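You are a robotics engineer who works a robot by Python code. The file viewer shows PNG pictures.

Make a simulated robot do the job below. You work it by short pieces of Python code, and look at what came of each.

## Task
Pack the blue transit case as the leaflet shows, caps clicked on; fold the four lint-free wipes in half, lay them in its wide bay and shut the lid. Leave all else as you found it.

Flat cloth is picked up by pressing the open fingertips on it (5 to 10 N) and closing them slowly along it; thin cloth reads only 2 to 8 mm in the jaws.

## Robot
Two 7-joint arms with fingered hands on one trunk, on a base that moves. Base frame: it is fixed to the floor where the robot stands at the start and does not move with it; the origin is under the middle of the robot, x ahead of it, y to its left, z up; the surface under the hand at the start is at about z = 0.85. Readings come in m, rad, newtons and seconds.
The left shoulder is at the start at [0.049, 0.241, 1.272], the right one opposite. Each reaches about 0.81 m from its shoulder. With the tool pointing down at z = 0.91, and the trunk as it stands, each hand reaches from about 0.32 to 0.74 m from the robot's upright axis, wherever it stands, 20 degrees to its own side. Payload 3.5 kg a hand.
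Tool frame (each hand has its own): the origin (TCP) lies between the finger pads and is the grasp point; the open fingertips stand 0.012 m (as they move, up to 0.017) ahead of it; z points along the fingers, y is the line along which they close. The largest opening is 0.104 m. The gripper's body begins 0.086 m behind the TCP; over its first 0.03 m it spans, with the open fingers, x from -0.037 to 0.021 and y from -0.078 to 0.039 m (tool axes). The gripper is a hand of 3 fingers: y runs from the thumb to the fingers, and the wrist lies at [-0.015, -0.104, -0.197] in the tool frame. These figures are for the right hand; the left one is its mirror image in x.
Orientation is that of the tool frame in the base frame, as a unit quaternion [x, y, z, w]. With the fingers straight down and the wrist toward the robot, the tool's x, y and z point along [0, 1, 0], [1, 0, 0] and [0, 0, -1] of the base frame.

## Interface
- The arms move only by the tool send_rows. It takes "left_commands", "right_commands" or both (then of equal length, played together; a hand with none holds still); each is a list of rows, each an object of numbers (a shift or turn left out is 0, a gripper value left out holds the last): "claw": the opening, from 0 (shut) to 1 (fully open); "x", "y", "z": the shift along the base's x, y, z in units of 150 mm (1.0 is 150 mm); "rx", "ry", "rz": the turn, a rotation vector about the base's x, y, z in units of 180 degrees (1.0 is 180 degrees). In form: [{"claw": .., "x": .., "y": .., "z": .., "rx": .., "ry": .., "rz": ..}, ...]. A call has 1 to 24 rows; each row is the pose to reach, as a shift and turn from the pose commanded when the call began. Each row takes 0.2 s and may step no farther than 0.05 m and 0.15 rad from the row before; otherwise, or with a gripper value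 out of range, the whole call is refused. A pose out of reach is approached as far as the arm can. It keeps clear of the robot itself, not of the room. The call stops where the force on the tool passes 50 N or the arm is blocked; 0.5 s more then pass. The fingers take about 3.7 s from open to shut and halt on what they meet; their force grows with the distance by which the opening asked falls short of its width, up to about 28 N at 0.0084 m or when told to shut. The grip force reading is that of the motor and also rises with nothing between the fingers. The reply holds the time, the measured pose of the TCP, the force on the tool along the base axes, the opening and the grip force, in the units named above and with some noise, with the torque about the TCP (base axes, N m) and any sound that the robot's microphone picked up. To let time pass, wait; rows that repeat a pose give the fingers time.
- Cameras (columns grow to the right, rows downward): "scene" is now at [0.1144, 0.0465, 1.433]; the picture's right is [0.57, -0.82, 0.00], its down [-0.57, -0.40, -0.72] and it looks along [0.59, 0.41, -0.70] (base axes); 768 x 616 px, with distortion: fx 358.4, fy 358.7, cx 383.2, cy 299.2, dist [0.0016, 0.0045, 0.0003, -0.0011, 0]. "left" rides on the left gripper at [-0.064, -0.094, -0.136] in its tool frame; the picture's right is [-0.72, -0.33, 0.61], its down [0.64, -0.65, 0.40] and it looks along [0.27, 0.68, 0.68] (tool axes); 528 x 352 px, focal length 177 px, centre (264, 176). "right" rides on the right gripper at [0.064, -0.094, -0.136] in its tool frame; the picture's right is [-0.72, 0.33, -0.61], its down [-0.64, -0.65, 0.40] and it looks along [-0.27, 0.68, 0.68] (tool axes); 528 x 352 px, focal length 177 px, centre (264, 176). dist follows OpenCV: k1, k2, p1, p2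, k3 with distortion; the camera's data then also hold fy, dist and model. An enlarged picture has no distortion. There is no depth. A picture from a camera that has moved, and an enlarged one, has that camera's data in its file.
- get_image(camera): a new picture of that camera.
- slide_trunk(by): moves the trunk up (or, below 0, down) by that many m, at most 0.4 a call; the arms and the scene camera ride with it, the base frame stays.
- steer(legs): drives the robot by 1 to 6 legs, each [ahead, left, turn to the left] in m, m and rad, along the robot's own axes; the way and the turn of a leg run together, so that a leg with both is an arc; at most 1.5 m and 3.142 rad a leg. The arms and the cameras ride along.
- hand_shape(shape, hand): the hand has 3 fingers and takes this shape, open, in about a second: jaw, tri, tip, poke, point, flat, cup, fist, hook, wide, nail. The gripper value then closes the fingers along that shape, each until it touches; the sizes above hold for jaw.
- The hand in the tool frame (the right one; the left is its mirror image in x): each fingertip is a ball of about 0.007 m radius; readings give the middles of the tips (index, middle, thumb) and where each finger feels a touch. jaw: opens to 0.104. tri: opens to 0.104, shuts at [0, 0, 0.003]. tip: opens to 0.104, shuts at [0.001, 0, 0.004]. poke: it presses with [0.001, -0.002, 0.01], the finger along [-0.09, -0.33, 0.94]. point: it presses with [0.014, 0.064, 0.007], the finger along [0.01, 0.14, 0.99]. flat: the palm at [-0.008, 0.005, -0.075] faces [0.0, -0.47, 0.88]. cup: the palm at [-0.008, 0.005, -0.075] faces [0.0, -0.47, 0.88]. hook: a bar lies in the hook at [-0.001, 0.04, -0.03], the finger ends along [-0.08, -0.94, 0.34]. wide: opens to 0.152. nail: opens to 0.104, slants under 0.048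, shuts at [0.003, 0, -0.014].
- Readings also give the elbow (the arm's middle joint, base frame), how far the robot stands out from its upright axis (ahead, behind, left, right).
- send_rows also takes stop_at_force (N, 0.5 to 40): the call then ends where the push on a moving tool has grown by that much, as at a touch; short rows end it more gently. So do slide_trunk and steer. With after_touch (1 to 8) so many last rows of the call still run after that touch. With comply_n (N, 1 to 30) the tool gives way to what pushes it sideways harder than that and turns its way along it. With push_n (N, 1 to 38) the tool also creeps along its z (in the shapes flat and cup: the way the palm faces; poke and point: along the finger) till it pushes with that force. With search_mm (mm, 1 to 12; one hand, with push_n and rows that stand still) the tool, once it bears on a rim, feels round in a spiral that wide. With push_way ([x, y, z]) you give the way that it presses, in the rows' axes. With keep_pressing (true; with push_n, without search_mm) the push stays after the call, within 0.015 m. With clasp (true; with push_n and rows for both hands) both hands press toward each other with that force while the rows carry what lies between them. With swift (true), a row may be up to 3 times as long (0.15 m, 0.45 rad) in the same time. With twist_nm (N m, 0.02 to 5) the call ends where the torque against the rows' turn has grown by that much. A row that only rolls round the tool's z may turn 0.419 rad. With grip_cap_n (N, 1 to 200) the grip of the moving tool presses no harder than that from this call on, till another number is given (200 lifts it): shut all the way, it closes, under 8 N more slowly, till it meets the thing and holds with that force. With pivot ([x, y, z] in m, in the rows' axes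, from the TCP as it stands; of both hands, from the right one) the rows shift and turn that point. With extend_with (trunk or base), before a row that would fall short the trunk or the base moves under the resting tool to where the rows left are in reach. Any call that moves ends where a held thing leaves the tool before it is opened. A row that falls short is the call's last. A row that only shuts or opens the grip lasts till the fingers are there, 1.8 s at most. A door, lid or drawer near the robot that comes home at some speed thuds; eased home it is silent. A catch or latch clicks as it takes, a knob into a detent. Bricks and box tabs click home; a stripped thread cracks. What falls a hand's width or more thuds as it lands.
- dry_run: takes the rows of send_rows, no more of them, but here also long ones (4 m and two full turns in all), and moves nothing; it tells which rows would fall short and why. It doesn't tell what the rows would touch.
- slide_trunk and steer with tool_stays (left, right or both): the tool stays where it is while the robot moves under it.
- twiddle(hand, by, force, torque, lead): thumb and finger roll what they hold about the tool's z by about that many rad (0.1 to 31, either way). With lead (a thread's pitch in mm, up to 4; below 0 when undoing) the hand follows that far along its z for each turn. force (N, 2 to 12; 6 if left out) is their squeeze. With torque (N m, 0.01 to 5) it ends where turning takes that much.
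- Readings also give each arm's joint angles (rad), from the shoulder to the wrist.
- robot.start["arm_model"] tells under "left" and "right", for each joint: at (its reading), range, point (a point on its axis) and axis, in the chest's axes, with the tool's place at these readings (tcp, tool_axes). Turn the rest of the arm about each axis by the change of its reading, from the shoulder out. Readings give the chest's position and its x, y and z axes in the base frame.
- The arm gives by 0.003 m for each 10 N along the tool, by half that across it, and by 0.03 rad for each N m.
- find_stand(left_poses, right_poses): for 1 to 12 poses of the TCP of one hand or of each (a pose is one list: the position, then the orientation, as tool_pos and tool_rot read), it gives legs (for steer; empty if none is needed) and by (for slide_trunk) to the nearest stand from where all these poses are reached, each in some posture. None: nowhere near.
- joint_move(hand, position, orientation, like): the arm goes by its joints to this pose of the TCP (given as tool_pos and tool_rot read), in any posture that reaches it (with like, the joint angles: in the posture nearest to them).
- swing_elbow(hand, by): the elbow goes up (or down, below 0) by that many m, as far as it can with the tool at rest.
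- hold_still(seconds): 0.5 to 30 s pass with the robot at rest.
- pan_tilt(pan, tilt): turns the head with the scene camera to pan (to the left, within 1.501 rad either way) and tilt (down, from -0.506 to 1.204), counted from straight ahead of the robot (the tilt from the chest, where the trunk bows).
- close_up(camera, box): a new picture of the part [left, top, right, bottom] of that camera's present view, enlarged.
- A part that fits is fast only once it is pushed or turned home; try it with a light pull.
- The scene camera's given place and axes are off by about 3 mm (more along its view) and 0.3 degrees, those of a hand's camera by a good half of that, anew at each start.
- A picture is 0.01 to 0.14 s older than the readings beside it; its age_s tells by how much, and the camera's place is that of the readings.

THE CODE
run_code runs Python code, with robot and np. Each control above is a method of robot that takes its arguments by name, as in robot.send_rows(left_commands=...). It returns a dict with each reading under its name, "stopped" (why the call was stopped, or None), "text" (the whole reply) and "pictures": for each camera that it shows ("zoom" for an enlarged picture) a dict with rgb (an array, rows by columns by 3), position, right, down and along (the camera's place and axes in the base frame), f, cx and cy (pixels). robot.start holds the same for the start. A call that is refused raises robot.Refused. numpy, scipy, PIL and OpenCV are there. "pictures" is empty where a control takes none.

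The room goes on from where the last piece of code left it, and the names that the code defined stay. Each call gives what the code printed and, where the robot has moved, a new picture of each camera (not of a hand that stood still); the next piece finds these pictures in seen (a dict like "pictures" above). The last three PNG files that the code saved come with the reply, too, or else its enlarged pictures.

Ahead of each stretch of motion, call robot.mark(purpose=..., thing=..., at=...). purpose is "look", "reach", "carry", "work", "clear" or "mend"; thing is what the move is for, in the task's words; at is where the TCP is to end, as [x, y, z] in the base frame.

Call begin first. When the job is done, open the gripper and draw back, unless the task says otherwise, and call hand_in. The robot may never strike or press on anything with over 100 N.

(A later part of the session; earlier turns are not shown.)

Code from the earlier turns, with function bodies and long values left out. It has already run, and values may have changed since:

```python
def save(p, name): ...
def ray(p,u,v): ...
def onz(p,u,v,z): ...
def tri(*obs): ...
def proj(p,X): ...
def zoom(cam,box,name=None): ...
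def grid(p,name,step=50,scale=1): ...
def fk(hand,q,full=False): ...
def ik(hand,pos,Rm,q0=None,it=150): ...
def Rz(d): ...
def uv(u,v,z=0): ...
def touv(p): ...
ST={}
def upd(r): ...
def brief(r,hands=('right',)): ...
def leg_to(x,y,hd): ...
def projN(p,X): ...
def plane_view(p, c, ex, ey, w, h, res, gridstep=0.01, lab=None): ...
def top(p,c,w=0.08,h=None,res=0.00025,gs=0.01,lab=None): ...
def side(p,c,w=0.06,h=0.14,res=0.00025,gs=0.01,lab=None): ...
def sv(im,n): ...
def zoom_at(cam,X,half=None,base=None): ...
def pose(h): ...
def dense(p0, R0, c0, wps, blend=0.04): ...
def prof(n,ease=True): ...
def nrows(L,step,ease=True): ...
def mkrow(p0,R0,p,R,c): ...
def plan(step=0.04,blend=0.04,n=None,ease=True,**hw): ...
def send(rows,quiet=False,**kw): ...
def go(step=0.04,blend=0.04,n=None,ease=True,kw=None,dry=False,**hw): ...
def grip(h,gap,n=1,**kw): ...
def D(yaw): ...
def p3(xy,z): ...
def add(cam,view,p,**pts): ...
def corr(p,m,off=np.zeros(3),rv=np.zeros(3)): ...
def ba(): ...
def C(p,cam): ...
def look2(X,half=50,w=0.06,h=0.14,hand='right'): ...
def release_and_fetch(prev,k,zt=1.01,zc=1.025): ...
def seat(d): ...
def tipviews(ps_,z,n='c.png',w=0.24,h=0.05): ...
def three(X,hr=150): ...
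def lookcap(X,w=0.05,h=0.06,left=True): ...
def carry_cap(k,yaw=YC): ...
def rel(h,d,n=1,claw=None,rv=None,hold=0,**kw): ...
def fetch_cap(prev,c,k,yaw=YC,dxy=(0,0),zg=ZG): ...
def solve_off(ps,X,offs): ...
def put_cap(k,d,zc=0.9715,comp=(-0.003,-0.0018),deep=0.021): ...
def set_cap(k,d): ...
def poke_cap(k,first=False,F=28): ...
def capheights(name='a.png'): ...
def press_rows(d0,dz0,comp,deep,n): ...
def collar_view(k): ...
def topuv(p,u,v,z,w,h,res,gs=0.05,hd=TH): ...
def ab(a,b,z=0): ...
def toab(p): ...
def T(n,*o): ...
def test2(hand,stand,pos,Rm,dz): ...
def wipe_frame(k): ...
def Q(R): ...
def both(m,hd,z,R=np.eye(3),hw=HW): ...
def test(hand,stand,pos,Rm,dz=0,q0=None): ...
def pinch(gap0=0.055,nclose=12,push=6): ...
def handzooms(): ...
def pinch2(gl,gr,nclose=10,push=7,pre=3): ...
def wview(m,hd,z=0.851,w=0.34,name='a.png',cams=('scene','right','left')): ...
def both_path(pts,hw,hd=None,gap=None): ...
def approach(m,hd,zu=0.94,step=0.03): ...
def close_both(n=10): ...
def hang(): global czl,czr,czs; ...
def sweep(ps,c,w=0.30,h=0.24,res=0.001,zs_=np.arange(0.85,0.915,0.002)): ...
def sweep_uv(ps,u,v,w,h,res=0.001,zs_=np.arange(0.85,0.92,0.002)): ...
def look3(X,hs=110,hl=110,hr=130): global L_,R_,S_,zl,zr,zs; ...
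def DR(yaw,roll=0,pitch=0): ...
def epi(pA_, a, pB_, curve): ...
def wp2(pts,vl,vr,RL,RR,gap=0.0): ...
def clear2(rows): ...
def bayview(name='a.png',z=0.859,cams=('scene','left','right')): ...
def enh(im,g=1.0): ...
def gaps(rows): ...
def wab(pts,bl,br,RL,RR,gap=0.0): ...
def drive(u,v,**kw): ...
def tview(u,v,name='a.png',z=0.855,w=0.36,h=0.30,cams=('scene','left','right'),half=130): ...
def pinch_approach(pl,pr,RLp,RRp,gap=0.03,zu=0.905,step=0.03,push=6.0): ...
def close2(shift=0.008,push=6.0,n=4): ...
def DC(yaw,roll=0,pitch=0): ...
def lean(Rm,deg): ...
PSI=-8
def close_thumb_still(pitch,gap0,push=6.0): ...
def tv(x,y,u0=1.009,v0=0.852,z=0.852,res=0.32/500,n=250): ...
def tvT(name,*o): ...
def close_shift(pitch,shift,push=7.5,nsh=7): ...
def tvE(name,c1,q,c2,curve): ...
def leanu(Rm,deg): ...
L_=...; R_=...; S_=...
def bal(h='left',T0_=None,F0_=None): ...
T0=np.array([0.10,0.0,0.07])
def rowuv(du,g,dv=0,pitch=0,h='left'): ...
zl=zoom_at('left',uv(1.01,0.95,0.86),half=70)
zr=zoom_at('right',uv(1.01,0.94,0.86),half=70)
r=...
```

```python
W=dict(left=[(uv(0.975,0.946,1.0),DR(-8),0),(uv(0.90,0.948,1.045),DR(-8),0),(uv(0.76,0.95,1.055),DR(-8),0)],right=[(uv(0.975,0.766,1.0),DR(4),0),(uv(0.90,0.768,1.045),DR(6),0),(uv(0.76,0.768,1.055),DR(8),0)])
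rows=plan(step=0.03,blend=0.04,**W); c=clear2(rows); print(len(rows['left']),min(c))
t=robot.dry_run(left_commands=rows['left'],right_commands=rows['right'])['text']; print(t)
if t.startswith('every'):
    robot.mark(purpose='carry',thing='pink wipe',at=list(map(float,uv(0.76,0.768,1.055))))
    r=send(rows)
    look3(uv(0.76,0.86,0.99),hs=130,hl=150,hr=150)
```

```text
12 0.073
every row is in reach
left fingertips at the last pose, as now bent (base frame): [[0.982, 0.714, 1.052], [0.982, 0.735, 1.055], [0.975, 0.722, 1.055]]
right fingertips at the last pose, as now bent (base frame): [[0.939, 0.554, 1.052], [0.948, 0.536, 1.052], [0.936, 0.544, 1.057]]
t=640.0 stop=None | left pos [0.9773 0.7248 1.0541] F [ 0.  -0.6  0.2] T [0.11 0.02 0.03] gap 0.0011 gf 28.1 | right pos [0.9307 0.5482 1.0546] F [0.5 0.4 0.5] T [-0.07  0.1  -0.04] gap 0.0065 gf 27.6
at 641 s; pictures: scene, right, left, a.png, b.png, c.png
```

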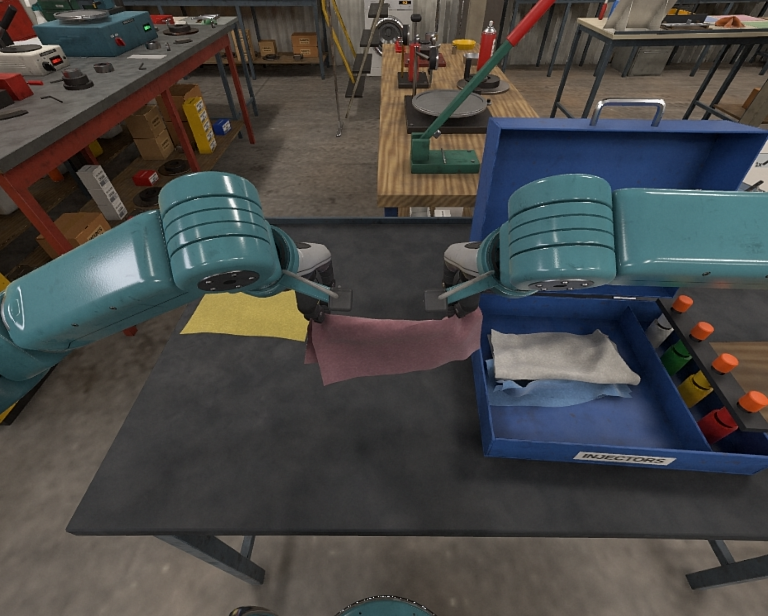

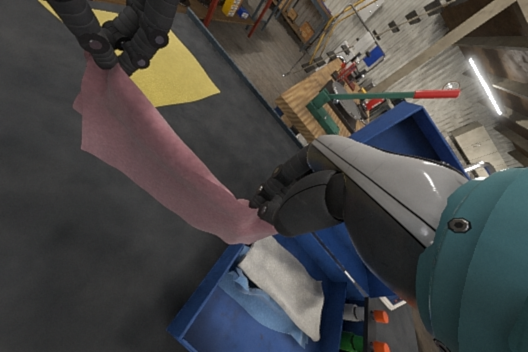

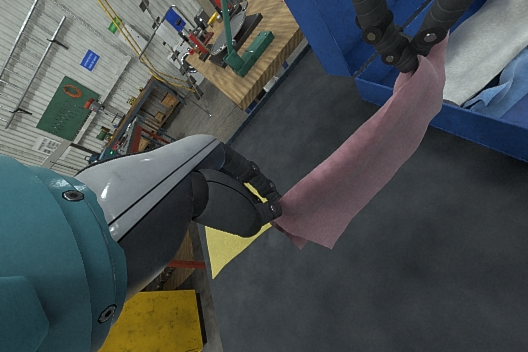

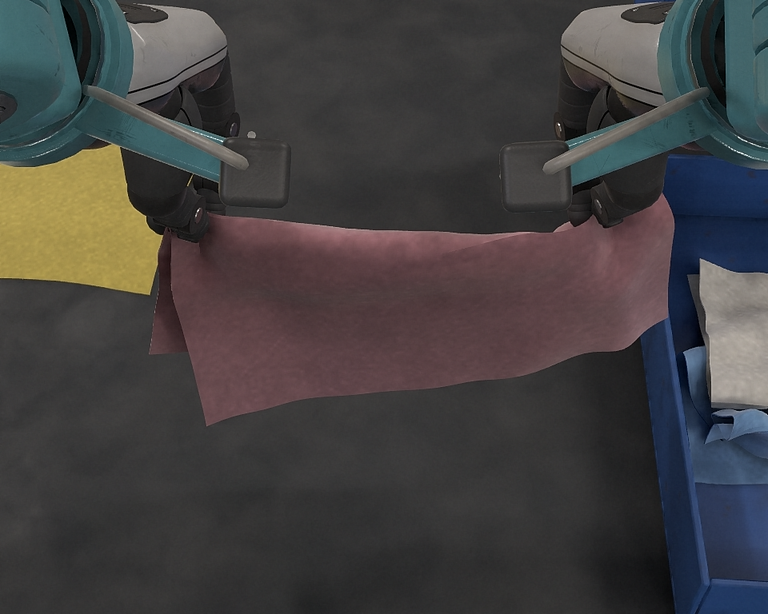

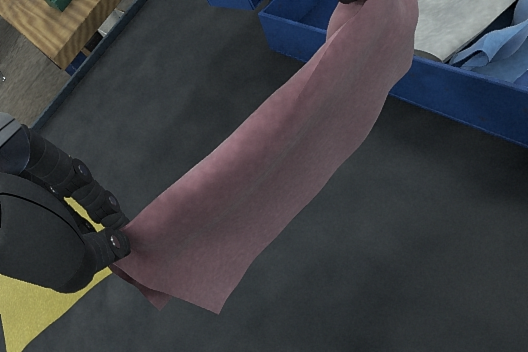

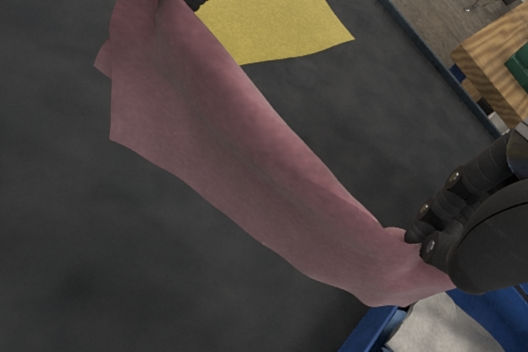

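```python
NL=T('nearL',(S_,207,425),(L_,220,314),(R_,110,139))
FL=T('farL',(S_,150,354),(L_,160,309),(R_,94,66))
CLf=T('crestL',(S_,168,228),(L_,110,267))
NR=T('nearR',(S_,668,318),(R_,405,305))
print(np.linalg.norm(NL-CLf),np.linalg.norm(FL-CLf))
b=epi(S_,(667,197),L_,[(380,-30),(420,-40),(420,0)]); print(b[0],touv(b[1]))
b=epi(S_,(420,388),L_,[(220,314),(250,262),(300,210),(360,145),(385,100)]); print(b[0],touv(b[1]))
```

```text
nearL [0.9573 0.7345 0.9182] ab [0.677  0.9988 0.9182] uv [0.7379 0.9547 0.9182] [0.0008, 0.0012, 0.0009]
farL [0.9788 0.7552 0.9598] ab [0.6909 1.0252 0.9598] uv [0.7534 0.9802 0.9598] [0.0008, 0.0017, 0.0023]
crestL [0.96   0.7316 1.0692] ab [0.6805 0.9969 1.0692] uv [0.7413 0.9526 1.0692] [0.0012, 0.0012]
nearR [0.9426 0.4866 0.9466] ab [0.7411 0.7589 0.9466] uv [0.787  0.7113 0.9466] [0.0008, 0.0008]
0.15109363467178946 0.11353062931810602
0.0085 [0.7953 0.7264 1.0192]
0.0006 [0.7459 0.8442 0.9425]
at 641 s; pictures: none, as the robot has not moved
```

```python
RLk,RRk=DC(-17),DC(-2)
W=dict(left=[(uv(0.78,0.952,1.08),RLk,0)],right=[(uv(0.77,0.766,1.08),RRk,0)])
rows=plan(step=0.02,blend=0.04,**W); c=clear2(rows); print(len(rows['left']),min(c))
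robot.mark(purpose='carry',thing='pink wipe',at=list(map(float,ab(0.86,0.523,1.02))))
r=send(rows)
r=drive(0.28,0.60)
print(toab(pose('left')[0]),toab(pose('right')[0]))
W=dict(left=[(ab(0.80,0.706,1.065),RLk,0),(ab(0.868,0.704,1.03),RLk,0)],right=[(ab(0.80,0.520,1.06),RRk,0),(ab(0.862,0.518,1.015),RRk,0)])
rows=plan(step=0.03,blend=0.04,**W); c=clear2(rows); print(len(rows['left']),min(c),gaps(rows))
t=robot.dry_run(left_commands=rows['left'],right_commands=rows['right'])['text']; print(t)
look3((pose('left')[0]+pose('right')[0])/2-[0,0,0.07],hs=130,hl=150,hr=150)
```

```text
6 0.081
t=642.6 stop=None | left pos [0.9972 0.721  1.0809] F [ 0.  -0.7 -0.5] T [ 0.07 -0.02  0.05] gap 0.0000 gf 27.7 | right pos [0.9407 0.5445 1.0808] F [ 0.1 -0.1  0.2] T [0.01 0.04 0.02] gap 0.0065 gf 28.4
t=644.9 stop=None | left pos [0.8954 0.4812 1.081 ] F [-0.2 -1.3  0.2] T [0.19 0.   0.09] gap 0.0000 gf 28.0 | right pos [0.84   0.3042 1.0805] F [-0.3  0.4  0.2] T [-0.05  0.    0.  ] gap 0.0065 gf 28.1
base [0.2792 0.6034 0.    ] -14.32394487827058 L [0.7428 0.694  1.081 ] R [0.7344 0.5087 1.0805]
[0.6981 0.7389 1.081 ] [0.7013 0.5535 1.0805]
8 0.086 [0.186, 0.186, 0.186, 0.186, 0.186, 0.186, 0.187, 0.187]
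every row is in reach
left fingertips at the last pose, as now bent (base frame): [[1.048, 0.384, 1.026], [1.053, 0.403, 1.029], [1.045, 0.393, 1.03]]
right fingertips at the last pose, as now bent (base frame): [[0.99, 0.224, 1.012], [0.995, 0.204, 1.012], [0.985, 0.215, 1.017]]
at 645 s; pictures: scene, right, left, a.png, b.png, c.png
```

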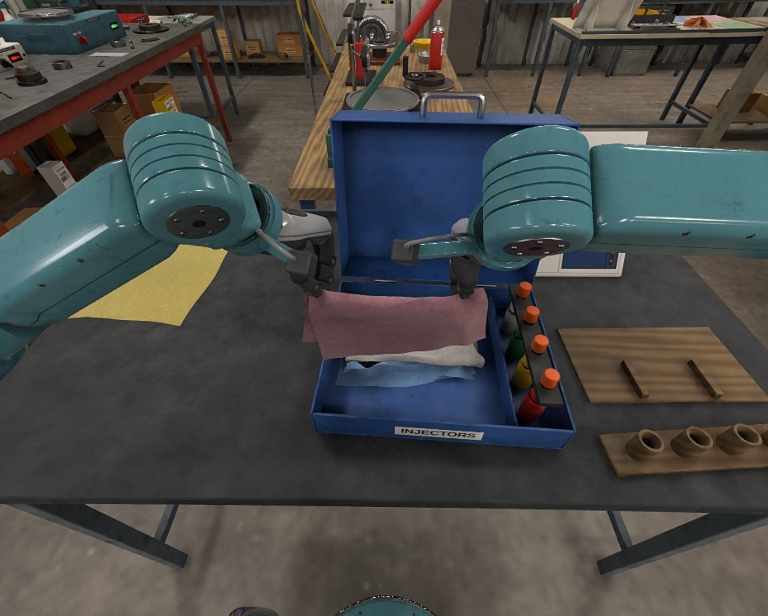

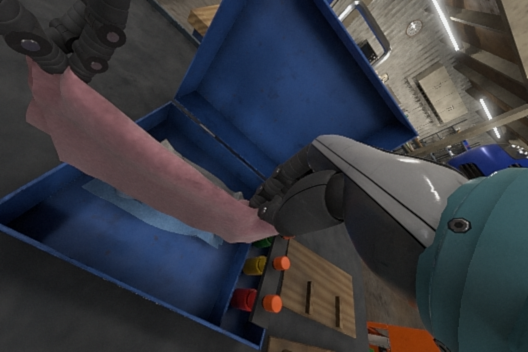

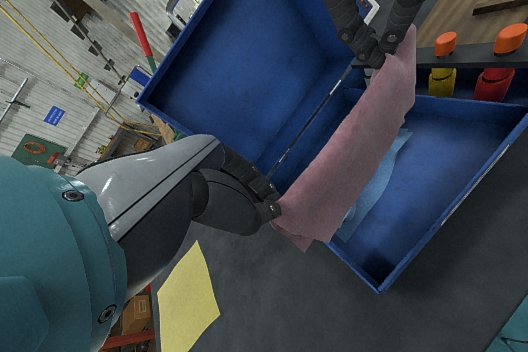

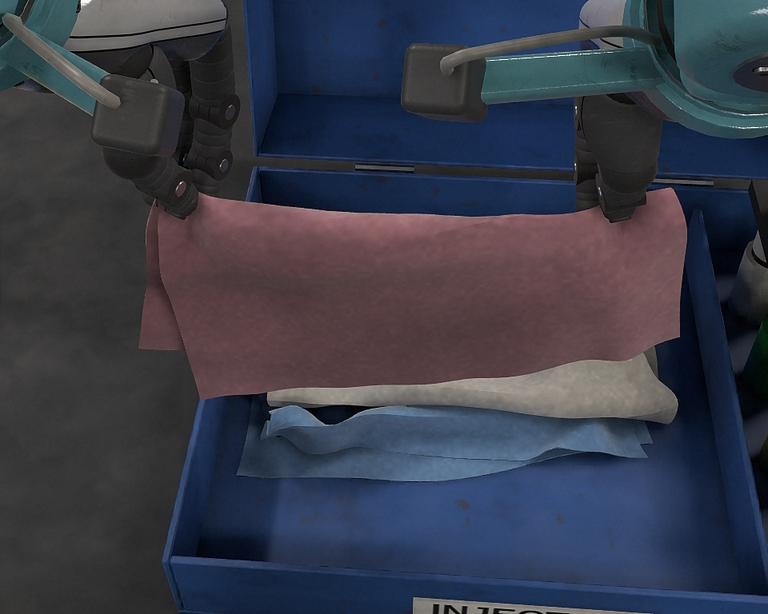

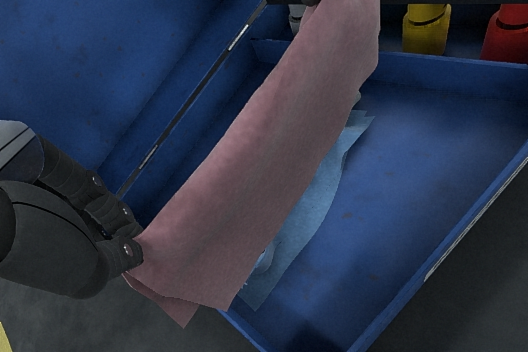

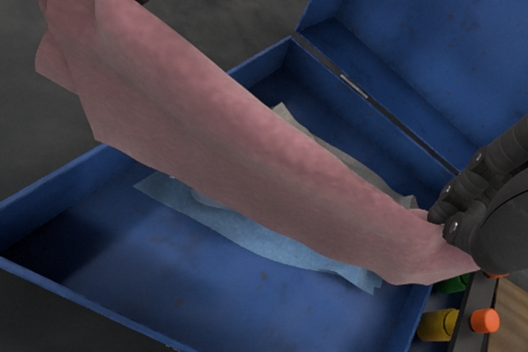

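```python
pl0,pr0=toab(pose('left')[0]),toab(pose('right')[0])
NL=T('nearL',(S_,201,399),(L_,228,311),(R_,95,139)); print(toab(NL)-pl0)
FL=T('farL',(S_,139,348),(L_,183,329),(R_,35,70)); print(toab(FL)-pl0)
NR=T('nearR',(S_,680,337),(R_,428,283)); print(toab(NR)-pr0)
b=epi(S_,(420,384),L_,[(228,311),(270,245),(320,165),(360,100)]); print(b[0],toab(b[1])-pr0)
b=epi(S_,(630,359),R_,[(330,255),(370,272),(392,285),(428,283)]); print(b[0],toab(b[1])-pr0)
```

```text
nearL [0.8846 0.4886 0.9453] ab [0.6855 0.7425 0.9453] uv [0.7304 0.6983 0.9453] [0.0011, 0.001, 0.0008]
[-0.0126  0.0036 -0.1357]
farL [0.8971 0.5142 0.9814] ab [0.6893 0.7708 0.9814] uv [0.736  0.7263 0.9814] [0.0004, 0.0004, 0.0003]
[-0.0088  0.0319 -0.0996]
nearR [0.8359 0.2502 0.9842] ab [0.7145 0.5009 0.9842] uv [0.7443 0.4554 0.9842] [0.0011, 0.0011]
[ 0.0132 -0.0525 -0.0963]
0.0005 [-0.0124  0.0764 -0.1139]
0.0003 [-0.0039 -0.0251 -0.0959]
at 645 s; pictures: none, as the robot has not moved
```

```python
W=dict(left=[(ab(0.80,0.702,1.06),RLk,0),(ab(0.866,0.701,1.03),RLk,0),(ab(0.874,0.701,0.998),RLk,0),(ab(0.845,0.701,0.972),RLk,0),(ab(0.80,0.701,0.94),RLk,0),(ab(0.765,0.701,0.912),RLk,0)],
       right=[(ab(0.80,0.517,1.045),RRk,0),(ab(0.860,0.517,1.01),RRk,0),(ab(0.868,0.516,0.978),RRk,0),(ab(0.843,0.516,0.953),RRk,0),(ab(0.80,0.516,0.928),RRk,0),(ab(0.765,0.516,0.908),RRk,0)])
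rows=plan(step=0.02,blend=0.02,**W); c=clear2(rows); print(len(rows['left']),min(c),gaps(rows))
t=robot.dry_run(left_commands=rows['left'],right_commands=rows['right'])['text']; print(t)
if t.startswith('every') and len(rows['left'])<=24:
    robot.mark(purpose='carry',thing='pink wipe',at=list(map(float,ab(0.765,0.516,0.908))))
    r=send(rows)
    look3(ab(0.82,0.61,0.875),hs=100,hl=130,hr=130)
```

```text
20 0.084 [0.185, 0.185, 0.185, 0.184, 0.184, 0.184, 0.185, 0.185, 0.185, 0.185, 0.185, 0.185, 0.186, 0.186, 0.186, 0.185, 0.185, 0.185, 0.185, 0.185]
every row is in reach
left fingertips at the last pose, as now bent (base frame): [[0.949, 0.413, 0.908], [0.954, 0.432, 0.911], [0.946, 0.423, 0.912]]
right fingertips at the last pose, as now bent (base frame): [[0.897, 0.252, 0.905], [0.902, 0.232, 0.905], [0.892, 0.244, 0.91]]
t=649.7 stop=None | left pos [0.9468 0.424  0.9116] F [-0.1 -0.5 -0.1] T [ 0.09 -0.02  0.05] gap 0.0000 gf 28.0 | right pos [0.8883 0.2482 0.9076] F [0.1 0.2 0.5] T [-0.03  0.05  0.01] gap 0.0065 gf 28.0
at 650 s; pictures: scene, right, left, a.png, b.png, c.png
```

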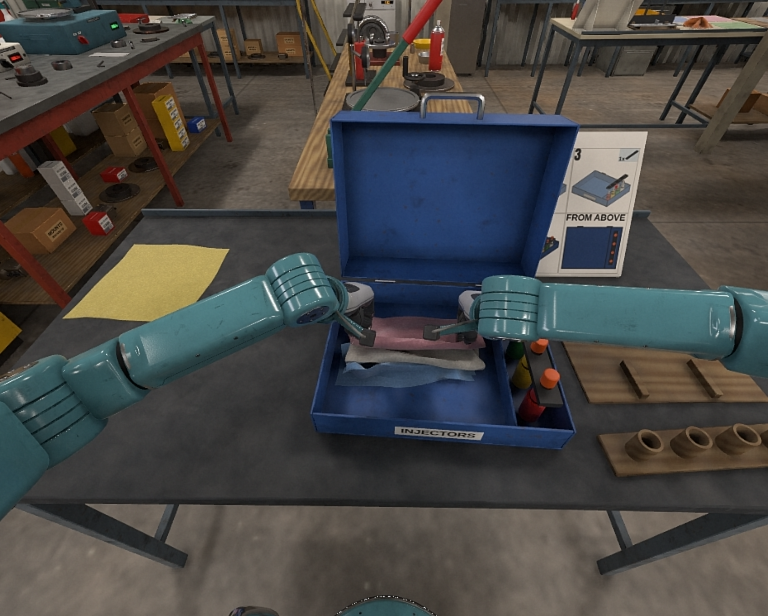

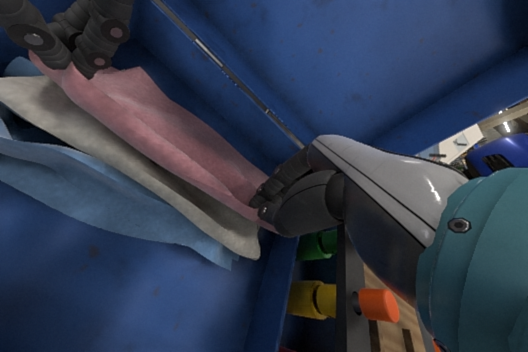

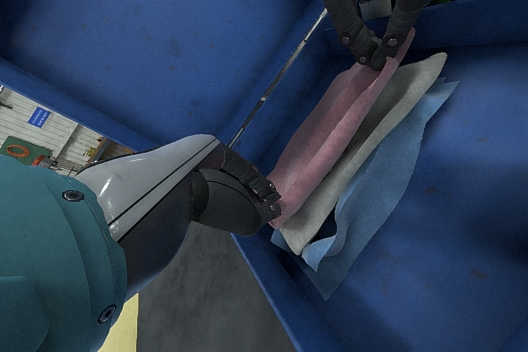

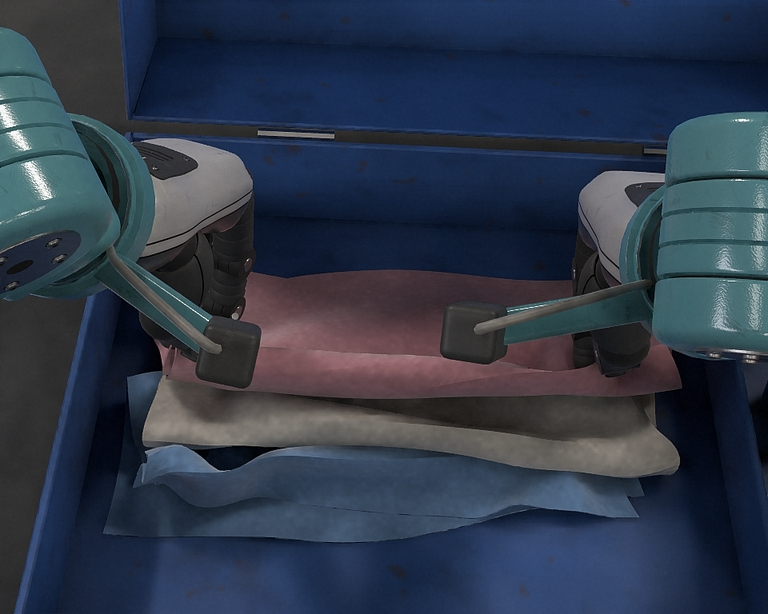

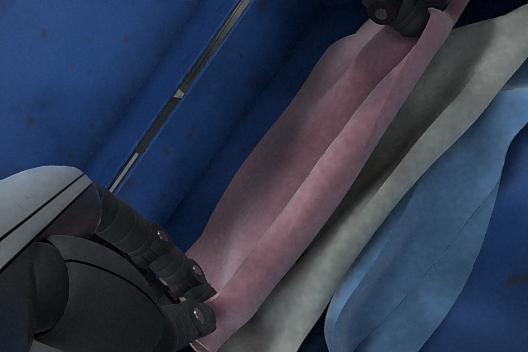

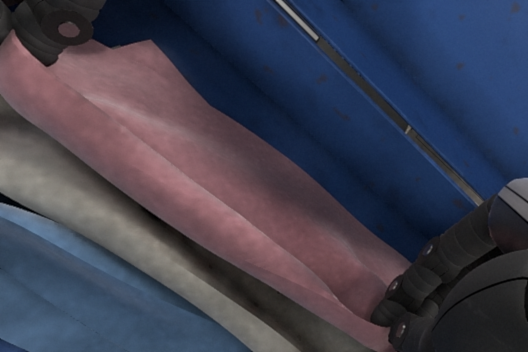

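```python
zr=zoom('right',[70,30,190,110]); save(zr,'a.png')
zl=zoom('left',[300,20,420,100]); save(zl,'b.png')
zs=zoom_at('scene',ab(0.85,0.65,0.865),half=45); save(zs,'c.png')
S_,L_,R_=C(zs,'scene'),C(zl,'left'),C(zr,'right')
```

```text
at 650 s; pictures: a.png, b.png, c.png
```

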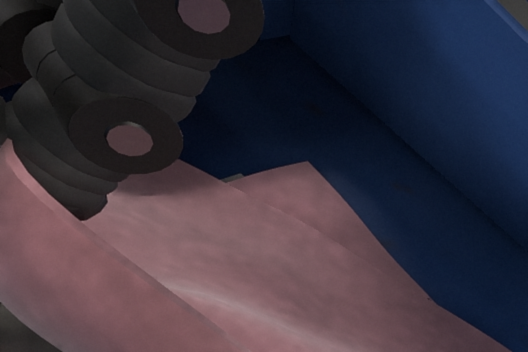

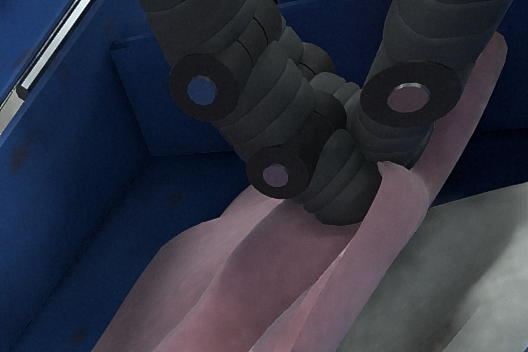

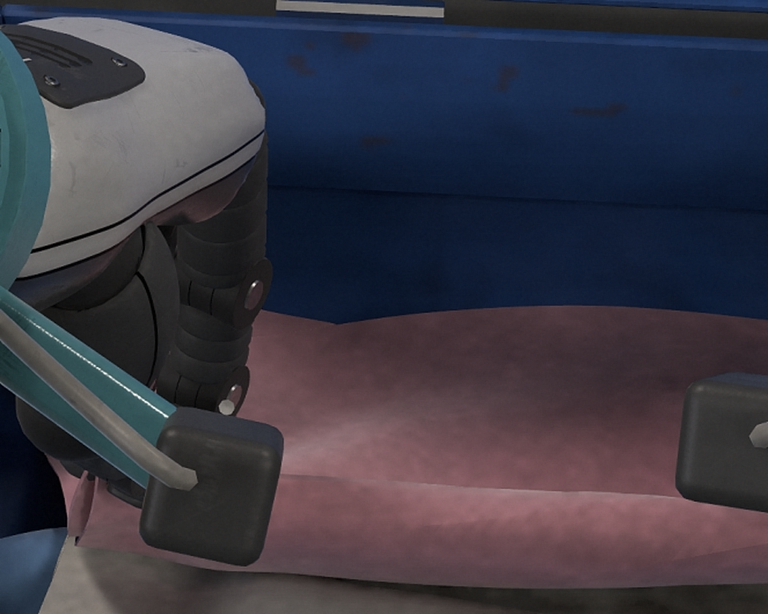

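```python
for z in (0.86,0.87,0.88):
    print(z,'lowL',toab(onz(R_,308,161,z)),'top edge',toab(onz(R_,180,163,z)),toab(onz(R_,235,185,z)),'cross',toab(onz(R_,435,302,z)))
T('cross',(S_,338,324),(R_,435,302))
for q in [(450,310),(570,306),(700,313),(768,319)]:
    b=epi(S_,q,C(robot.get_image(camera='right')['pictures']['right'],'right'),[(169,99),(185,108),(205,124),(225,142),(245,157),(265,172)]); print(q,round(b[0],4),toab(b[1]))
for z in (0.86,0.87,0.88): print(z,toab(onz(L_,160,247,z)),toab(onz(L_,220,218,z)),toab(onz(L_,250,185,z)))
```

```text
0.86 lowL [0.8607 0.711  0.86  ] top edge [0.831  0.7198 0.86  ] [0.8369 0.711  0.86  ] cross [0.8508 0.6645 0.86  ]
0.87 lowL [0.8504 0.704  0.87  ] top edge [0.8224 0.7123 0.87  ] [0.828 0.704 0.87 ] cross [0.8411 0.66   0.87  ]
0.88 lowL [0.8401 0.697  0.88  ] top edge [0.8138 0.7048 0.88  ] [0.819 0.697 0.88 ] cross [0.8314 0.6556 0.88  ]
cross [1.017  0.3626 0.8596] ab [0.8509 0.6647 0.8596] uv [0.8906 0.6103 0.8596] [0.0003, 0.0003]
(450, 310) 0.0 [0.8524 0.638  0.8646]
(570, 306) 0.0001 [0.876  0.6089 0.8419]
(700, 313) 0.0002 [0.8814 0.576  0.8358]
(768, 319) 0.0004 [0.8613 0.5622 0.8572]
0.86 [0.8599 0.4969 0.86  ] [0.8447 0.4851 0.86  ] [0.8426 0.4723 0.86  ]
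0.87 [0.849 0.506 0.87 ] [0.8347 0.4948 0.87  ] [0.8327 0.4827 0.87  ]
0.88 [0.8382 0.5151 0.88  ] [0.8246 0.5046 0.88  ] [0.8227 0.4931 0.88  ]
at 650 s; pictures: none, as the robot has not moved
```

```python
W=dict(left=[(ab(0.775,0.700,0.897),RLk,0),(ab(0.788,0.698,0.888),RLk,0)],
       right=[(ab(0.763,0.516,0.90),RRk,0),(ab(0.761,0.516,0.893),RRk,0)])
rows=plan(step=0.008,blend=0.02,**W); c=clear2(rows); print(len(rows['left']),min(c),gaps(rows))
robot.mark(purpose='work',thing='pink wipe (square its edges)',at=list(map(float,ab(0.788,0.698,0.888))))
r=send(rows)
zr=zoom_at('right',ab(0.84,0.70,0.865),half=70); save(zr,'a.png')
zl=zoom_at('left',ab(0.84,0.51,0.865),half=70); save(zl,'b.png')
zs=zoom_at('scene',ab(0.82,0.61,0.865),half=90); save(zs,'c.png')
S_,L_,R_=C(zs,'scene'),C(zl,'left'),C(zr,'right')
```

```text
6 0.082 [0.185, 0.185, 0.184, 0.184, 0.184, 0.184]
t=651.3 stop=None | left pos [0.9681 0.4147 0.888 ] F [-0.1 -0.3  0.4] T [0.05 0.01 0.04] gap 0.0000 gf 28.1 | right pos [0.8852 0.2502 0.893 ] F [-0.1  0.5  1.6] T [-0.06  0.12 -0.02] gap 0.0065 gf 28.7
at 651 s; pictures: scene, right, left, a.png, b.png, c.png
```

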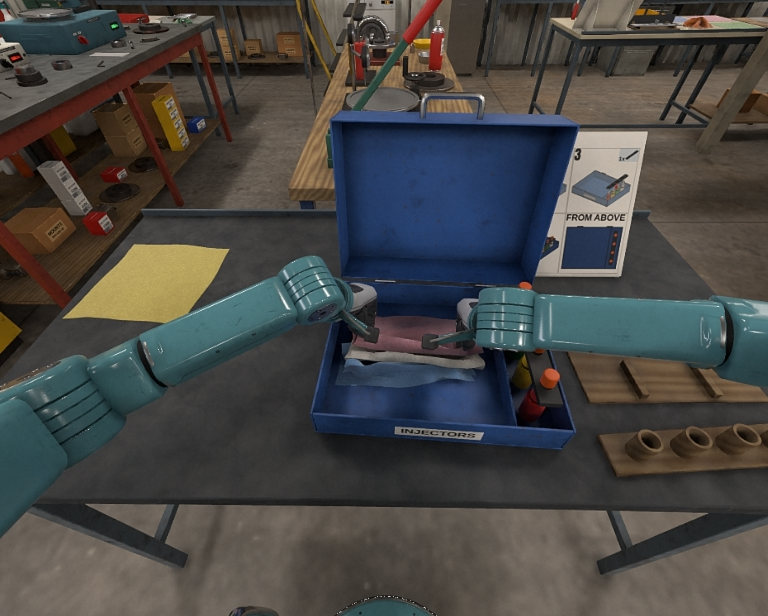

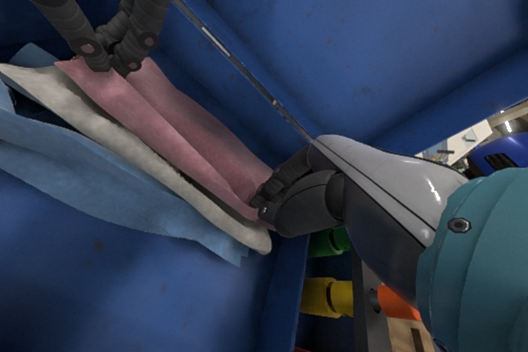

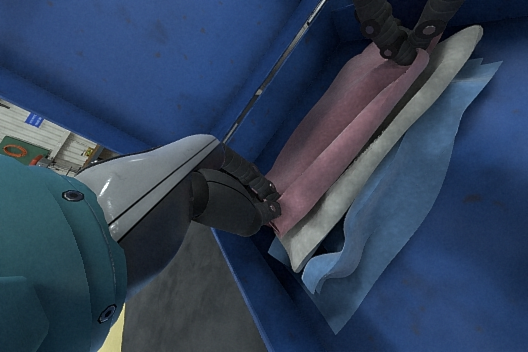

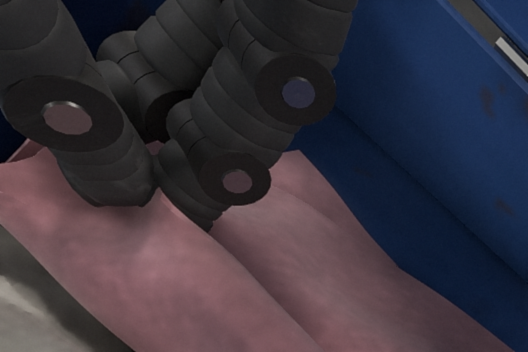

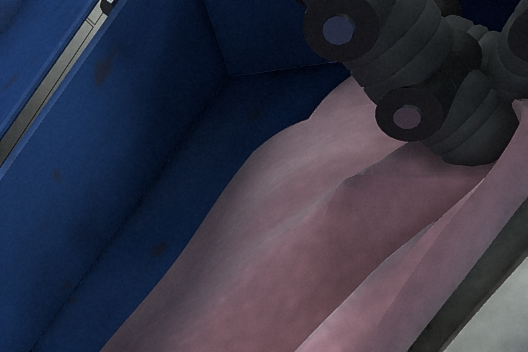

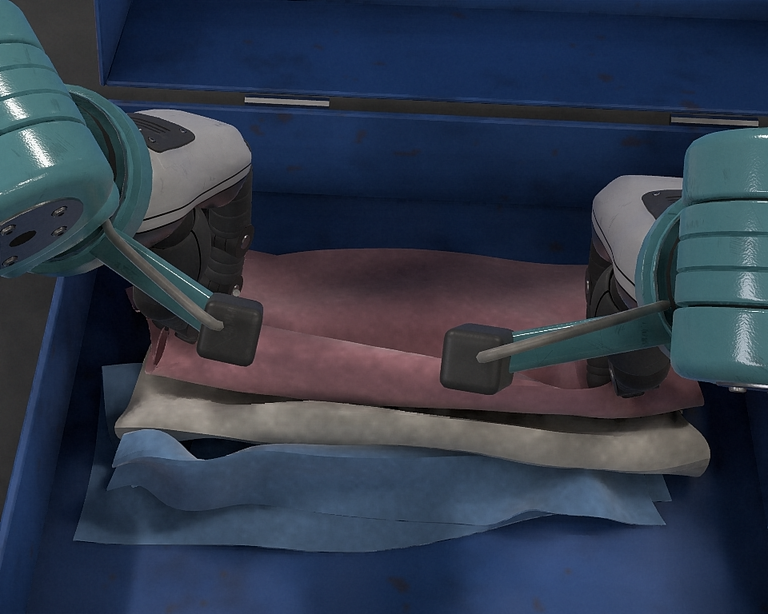

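```python
for z in (0.86,0.867,0.875):
    print(z,'lowL',toab(onz(R_,299,150,z)),'top edge',toab(onz(R_,272,190,z)),toab(onz(R_,325,213,z)),'cross',toab(onz(R_,400,268,z)))
T('cross',(S_,283,255),(R_,400,268))
for z in (0.86,0.87,0.88): print(z,toab(onz(L_,255,152,z)),toab(onz(L_,309,119,z)),toab(onz(L_,348,77,z)))
z1=zoom_at('right',ab(0.85,0.70,0.865),half=30); sv(enh(z1['rgb']),'a.png')
z2=zoom_at('scene',ab(0.82,0.72,0.865),half=35); sv(enh(z2['rgb']),'b.png')
```

```text
0.86 lowL [0.8646 0.7088 0.86  ] top edge [0.8429 0.7    0.86  ] [0.8505 0.6887 0.86  ] cross [0.8542 0.6647 0.86  ]
0.867 lowL [0.8565 0.7036 0.867 ] top edge [0.8357 0.6952 0.867 ] [0.843  0.6843 0.867 ] cross [0.8465 0.6614 0.867 ]
0.875 lowL [0.8472 0.6977 0.875 ] top edge [0.8275 0.6897 0.875 ] [0.8344 0.6793 0.875 ] cross [0.8378 0.6575 0.875 ]
cross [1.0122 0.3606 0.8672] ab [0.847  0.6613 0.8672] uv [0.8865 0.6072 0.8672] [0.0004, 0.0004]
0.86 [0.8559 0.4941 0.86  ] [0.8441 0.4815 0.86  ] [0.8411 0.4654 0.86  ]
0.87 [0.8451 0.5045 0.87  ] [0.8341 0.4927 0.87  ] [0.8312 0.4776 0.87  ]
0.88 [0.8344 0.5149 0.88  ] [0.824  0.5039 0.88  ] [0.8213 0.4897 0.88  ]
at 651 s; pictures: a.png, b.png
```

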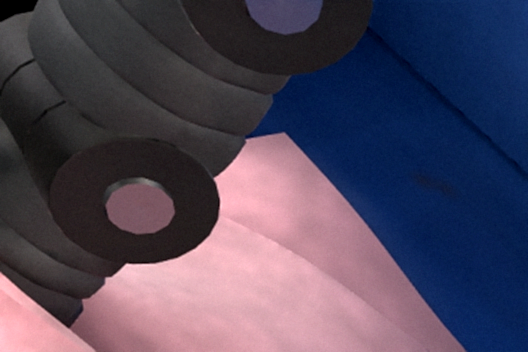

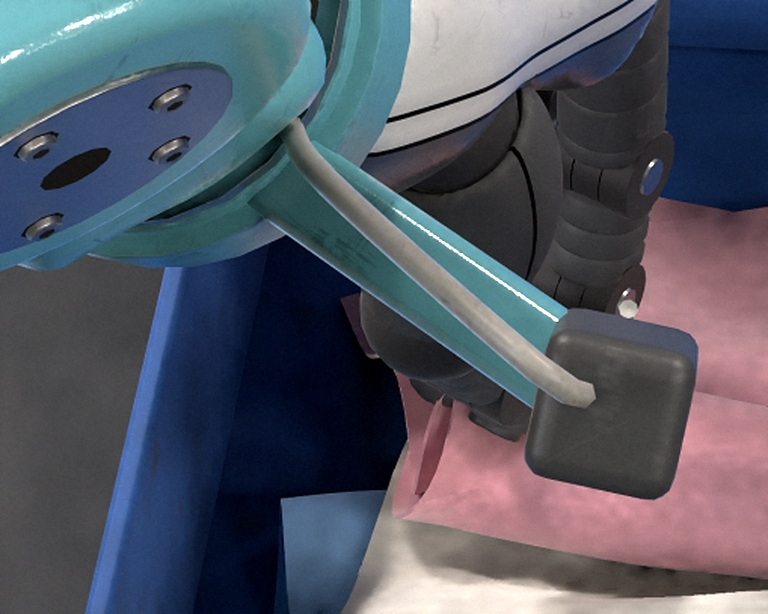

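```python
W=dict(left=[(ab(0.795,0.696,0.915),RLk,0),(ab(0.82,0.69,0.955),RLk,0),(ab(0.853,0.681,0.977),RLk,0)],
       right=[(ab(0.768,0.516,0.903),RRk,0),(ab(0.782,0.517,0.917),RRk,0),(ab(0.80,0.517,0.93),RRk,0)])
rows=plan(step=0.018,blend=0.02,**W); c=clear2(rows); print(len(rows['left']),min(c),gaps(rows))
t=robot.dry_run(left_commands=rows['left'],right_commands=rows['right'])['text']; print(t)
if t.startswith('every') and max(gaps(rows))<0.19:
    robot.mark(purpose='mend',thing='pink wipe (square its edges)',at=list(map(float,ab(0.853,0.681,0.977))))
    r=send(rows)
    zr=zoom_at('right',ab(0.85,0.70,0.89),half=80); save(zr,'a.png')
    zl=zoom_at('left',ab(0.85,0.70,0.88),half=70); save(zl,'b.png')
    zs=zoom_at('scene',ab(0.83,0.66,0.89),half=70); save(zs,'c.png')
    S_,L_,R_=C(zs,'scene'),C(zl,'left'),C(zr,'right')
```

```text
8 0.08 [0.183, 0.182, 0.181, 0.18, 0.18, 0.179, 0.179, 0.179]
every row is in reach
left fingertips at the last pose, as now bent (base frame): [[1.026, 0.366, 0.973], [1.031, 0.385, 0.976], [1.023, 0.376, 0.977]]
right fingertips at the last pose, as now bent (base frame): [[0.931, 0.242, 0.928], [0.935, 0.222, 0.927], [0.926, 0.233, 0.932]]
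t=653.5 stop=None | left pos [1.0239 0.3773 0.9776] F [-0.3 -0.4 -0.3] T [ 0.05 -0.03  0.05] gap 0.0000 gf 28.0 | right pos [0.9218 0.239  0.9304] F [-0.4  0.6  0.5] T [-0.08 -0.01 -0.02] gap 0.0065 gf 27.9
at 654 s; pictures: scene, right, left, a.png, b.png, c.png
```

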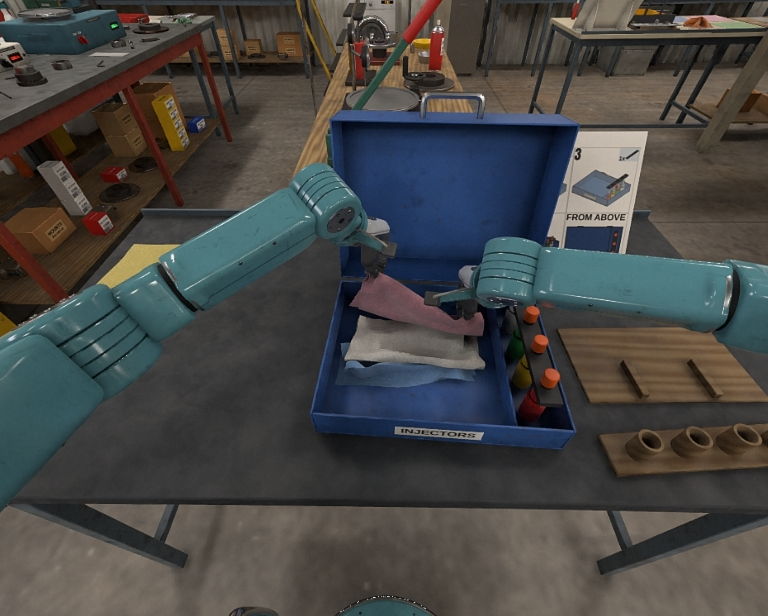

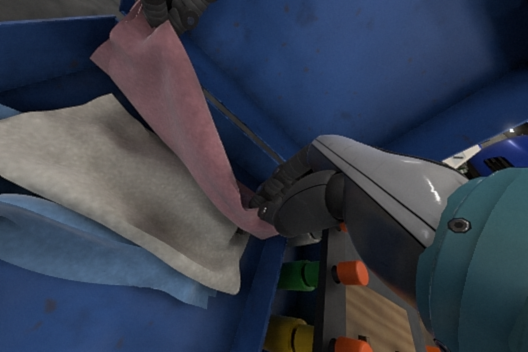

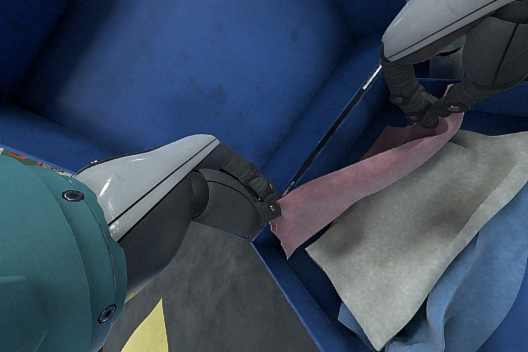

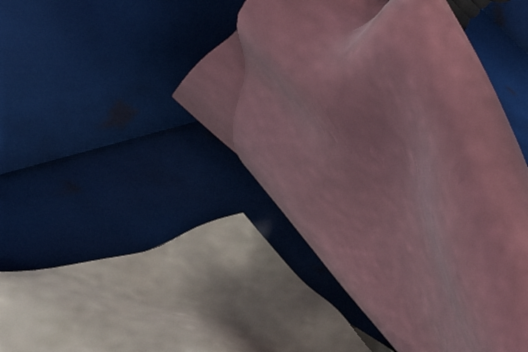

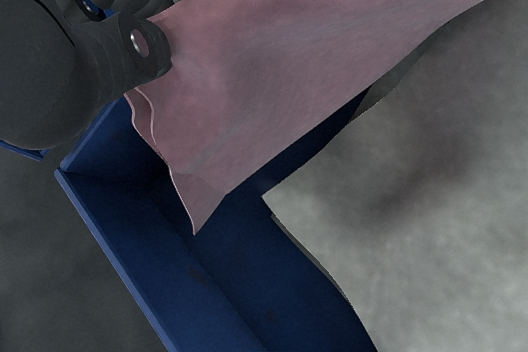

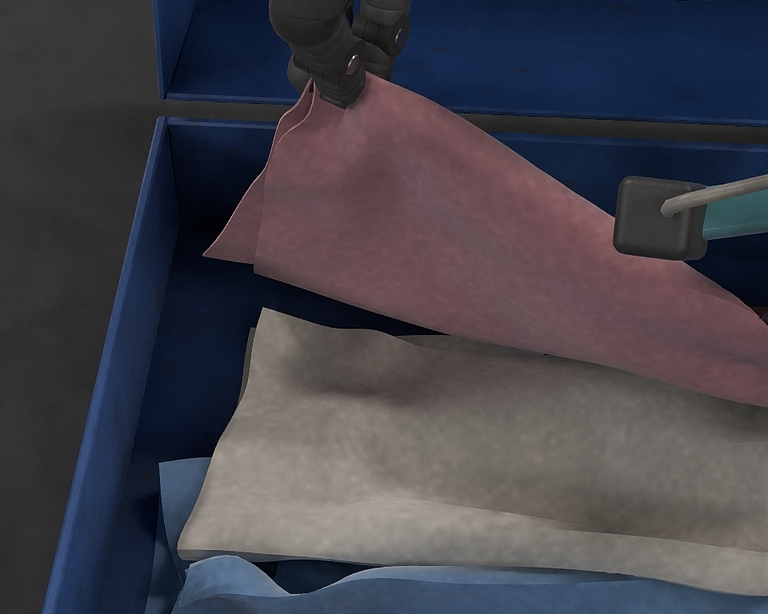

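```python
FL=T('farL',(S_,203,255),(R_,172,97),(L_,194,235))
b=epi(S_,(254,272),L_,[(168,162),(200,180),(222,195)]); print(b[0],toab(b[1]))
b=epi(S_,(254,272),R_,[(242,60),(236,130),(238,155),(270,198)]); print(b[0],toab(b[1]))
b=epi(S_,(420,325),R_,[(238,155),(270,198),(340,285),(400,350),(450,410)]); print(b[0],toab(b[1]))
pl=C(robot.get_image(camera='left')['pictures']['left'],'left')
for z in (0.86,0.87): print(toab(onz(pl,386,127,z)),toab(onz(pl,358,162,z)))
zl2=zoom('left',[340,90,480,183]); save(zl2,'a.png')
```

```text
farL [1.0382 0.4253 0.8913] ab [0.8512 0.7308 0.8913] uv [0.8951 0.6764 0.8913] [0.0003, 0.0005, 0.0007]
0.0021 [0.856  0.7153 0.8803]
0.0001 [0.862  0.7147 0.8724]
0.0001 [0.8509 0.6527 0.8604]
[0.871  0.4999 0.86  ] [0.872  0.5636 0.86  ]
[0.866  0.5057 0.87  ] [0.8669 0.5669 0.87  ]
at 654 s; pictures: a.png
```

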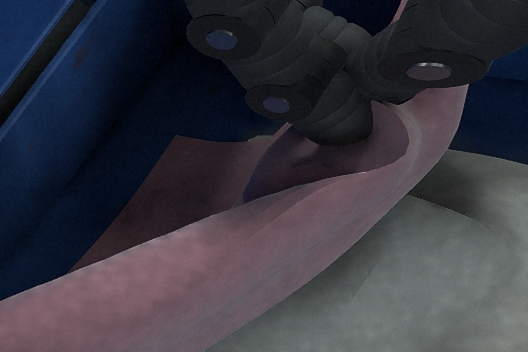

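```python
W=dict(left=[(ab(0.884,0.681,0.974),RLk,0),(ab(0.884,0.681,0.945),RLk,0)],
       right=[(ab(0.815,0.517,0.934),RRk,0),(ab(0.812,0.517,0.922),RRk,0)])
rows=plan(step=0.012,blend=0.01,**W); c=clear2(rows); print(len(rows['left']),min(c),gaps(rows))
t=robot.dry_run(left_commands=rows['left'],right_commands=rows['right'])['text']; print(t)
if t.startswith('every') and max(gaps(rows))<0.19:
    robot.mark(purpose='work',thing='pink wipe (square its edges at the back wall)',at=list(map(float,ab(0.884,0.681,0.945))))
    r=send(rows,stop_at_force=6)
    zr=zoom_at('right',ab(0.87,0.70,0.89),half=80); save(zr,'a.png')
    zl=zoom_at('left',ab(0.87,0.70,0.88),half=70); save(zl,'b.png')
    zs=zoom_at('scene',ab(0.85,0.66,0.89),half=70); save(zs,'c.png')
    S_,L_,R_=C(zs,'scene'),C(zl,'left'),C(zr,'right')
```

```text
7 0.087 [0.179, 0.18, 0.182, 0.182, 0.181, 0.181, 0.181]
every row is in reach
left fingertips at the last pose, as now bent (base frame): [[1.056, 0.357, 0.941], [1.061, 0.375, 0.944], [1.053, 0.366, 0.945]]
right fingertips at the last pose, as now bent (base frame): [[0.943, 0.238, 0.919], [0.947, 0.218, 0.919], [0.937, 0.228, 0.924]]
t=656.2 stop=None | left pos [1.0539 0.3674 0.9441] F [-0.4 -0.3 -0.1] T [ 0.05 -0.05  0.07] gap 0.0000 gf 28.0 | right pos [0.9347 0.2342 0.9222] F [-0.4  0.   0.7] T [0.   0.   0.03] gap 0.0065 gf 28.0
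at 656 s; pictures: scene, right, left, a.png, b.png, c.png
```

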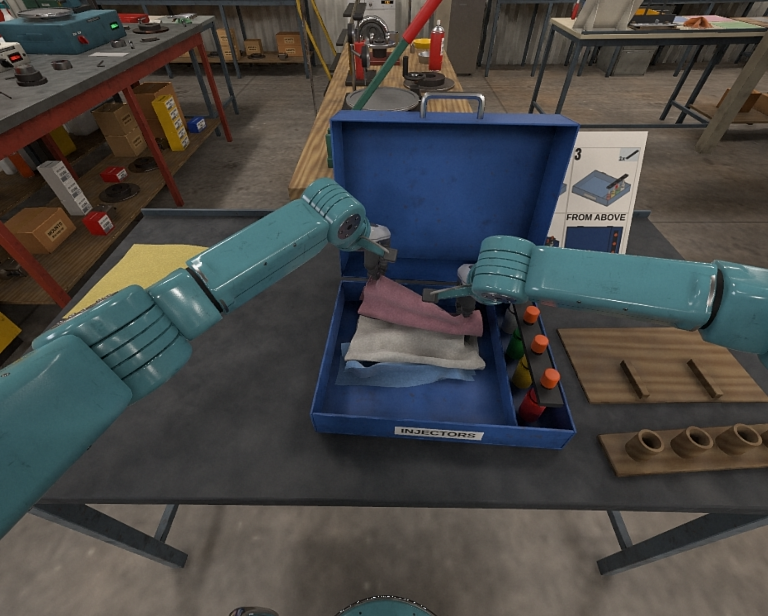

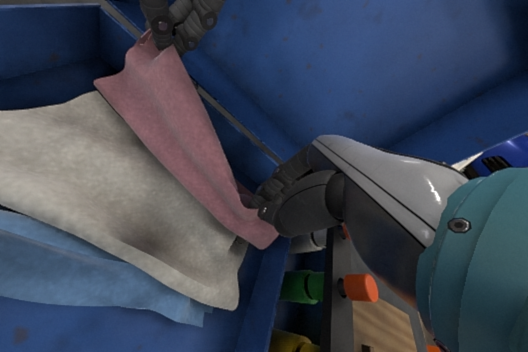

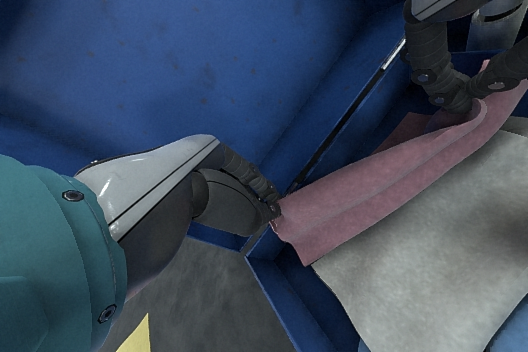

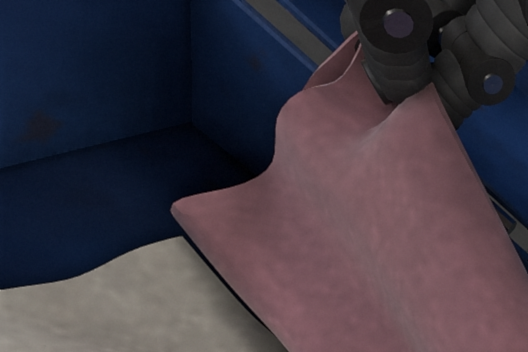

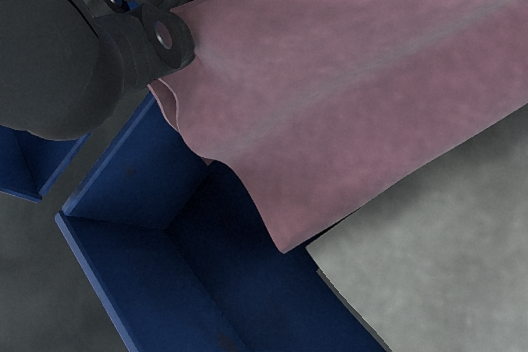

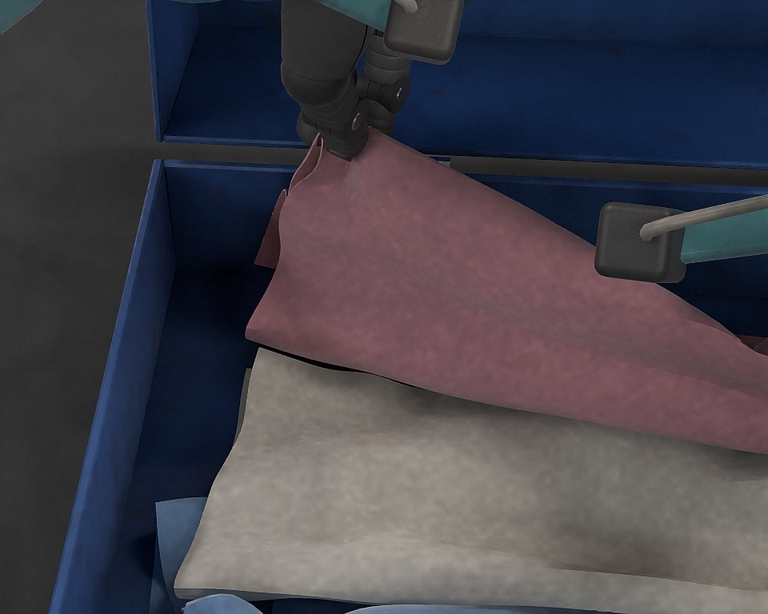

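```python
W=dict(left=[(ab(0.858,0.684,0.943),RLk,0),(ab(0.827,0.689,0.924),RLk,0),(ab(0.808,0.693,0.903),RLk,0),(ab(0.801,0.695,0.889),RLk,0)],
       right=[(ab(0.803,0.516,0.917),RRk,0),(ab(0.793,0.515,0.908),RRk,0),(ab(0.785,0.514,0.899),RRk,0),(ab(0.781,0.514,0.892),RRk,0)])
rows=plan(step=0.014,blend=0.02,**W); c=clear2(rows); print(len(rows['left']),min(c),gaps(rows))
t=robot.dry_run(left_commands=rows['left'],right_commands=rows['right'])['text']; print(t)
if t.startswith('every') and max(gaps(rows))<0.19:
    robot.mark(purpose='carry',thing='pink wipe',at=list(map(float,ab(0.801,0.695,0.889))))
    r=send(rows)
    zr=zoom_at('right',ab(0.86,0.70,0.865),half=70); save(zr,'a.png')
    zl=zoom_at('left',ab(0.86,0.51,0.865),half=70); save(zl,'b.png')
    zs=zoom_at('scene',ab(0.84,0.61,0.865),half=90); save(zs,'c.png')
    S_,L_,R_=C(zs,'scene'),C(zl,'left'),C(zr,'right')
```

```text
10 0.077 [0.18, 0.179, 0.178, 0.178, 0.178, 0.179, 0.18, 0.181, 0.182, 0.182]
every row is in reach
left fingertips at the last pose, as now bent (base frame): [[0.981, 0.396, 0.886], [0.986, 0.415, 0.889], [0.978, 0.406, 0.89]]
right fingertips at the last pose, as now bent (base frame): [[0.911, 0.245, 0.889], [0.915, 0.226, 0.889], [0.906, 0.236, 0.894]]
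t=658.7 stop=None | left pos [0.979  0.4076 0.8899] F [ 0.2 -0.8  0.4] T [0.14 0.03 0.06] gap 0.0000 gf 28.1 | right pos [0.9025 0.2419 0.892 ] F [0.3 0.6 1.5] T [-0.07  0.16 -0.03] gap 0.0065 gf 27.9
at 659 s; pictures: scene, right, left, a.png, b.png, c.png
```

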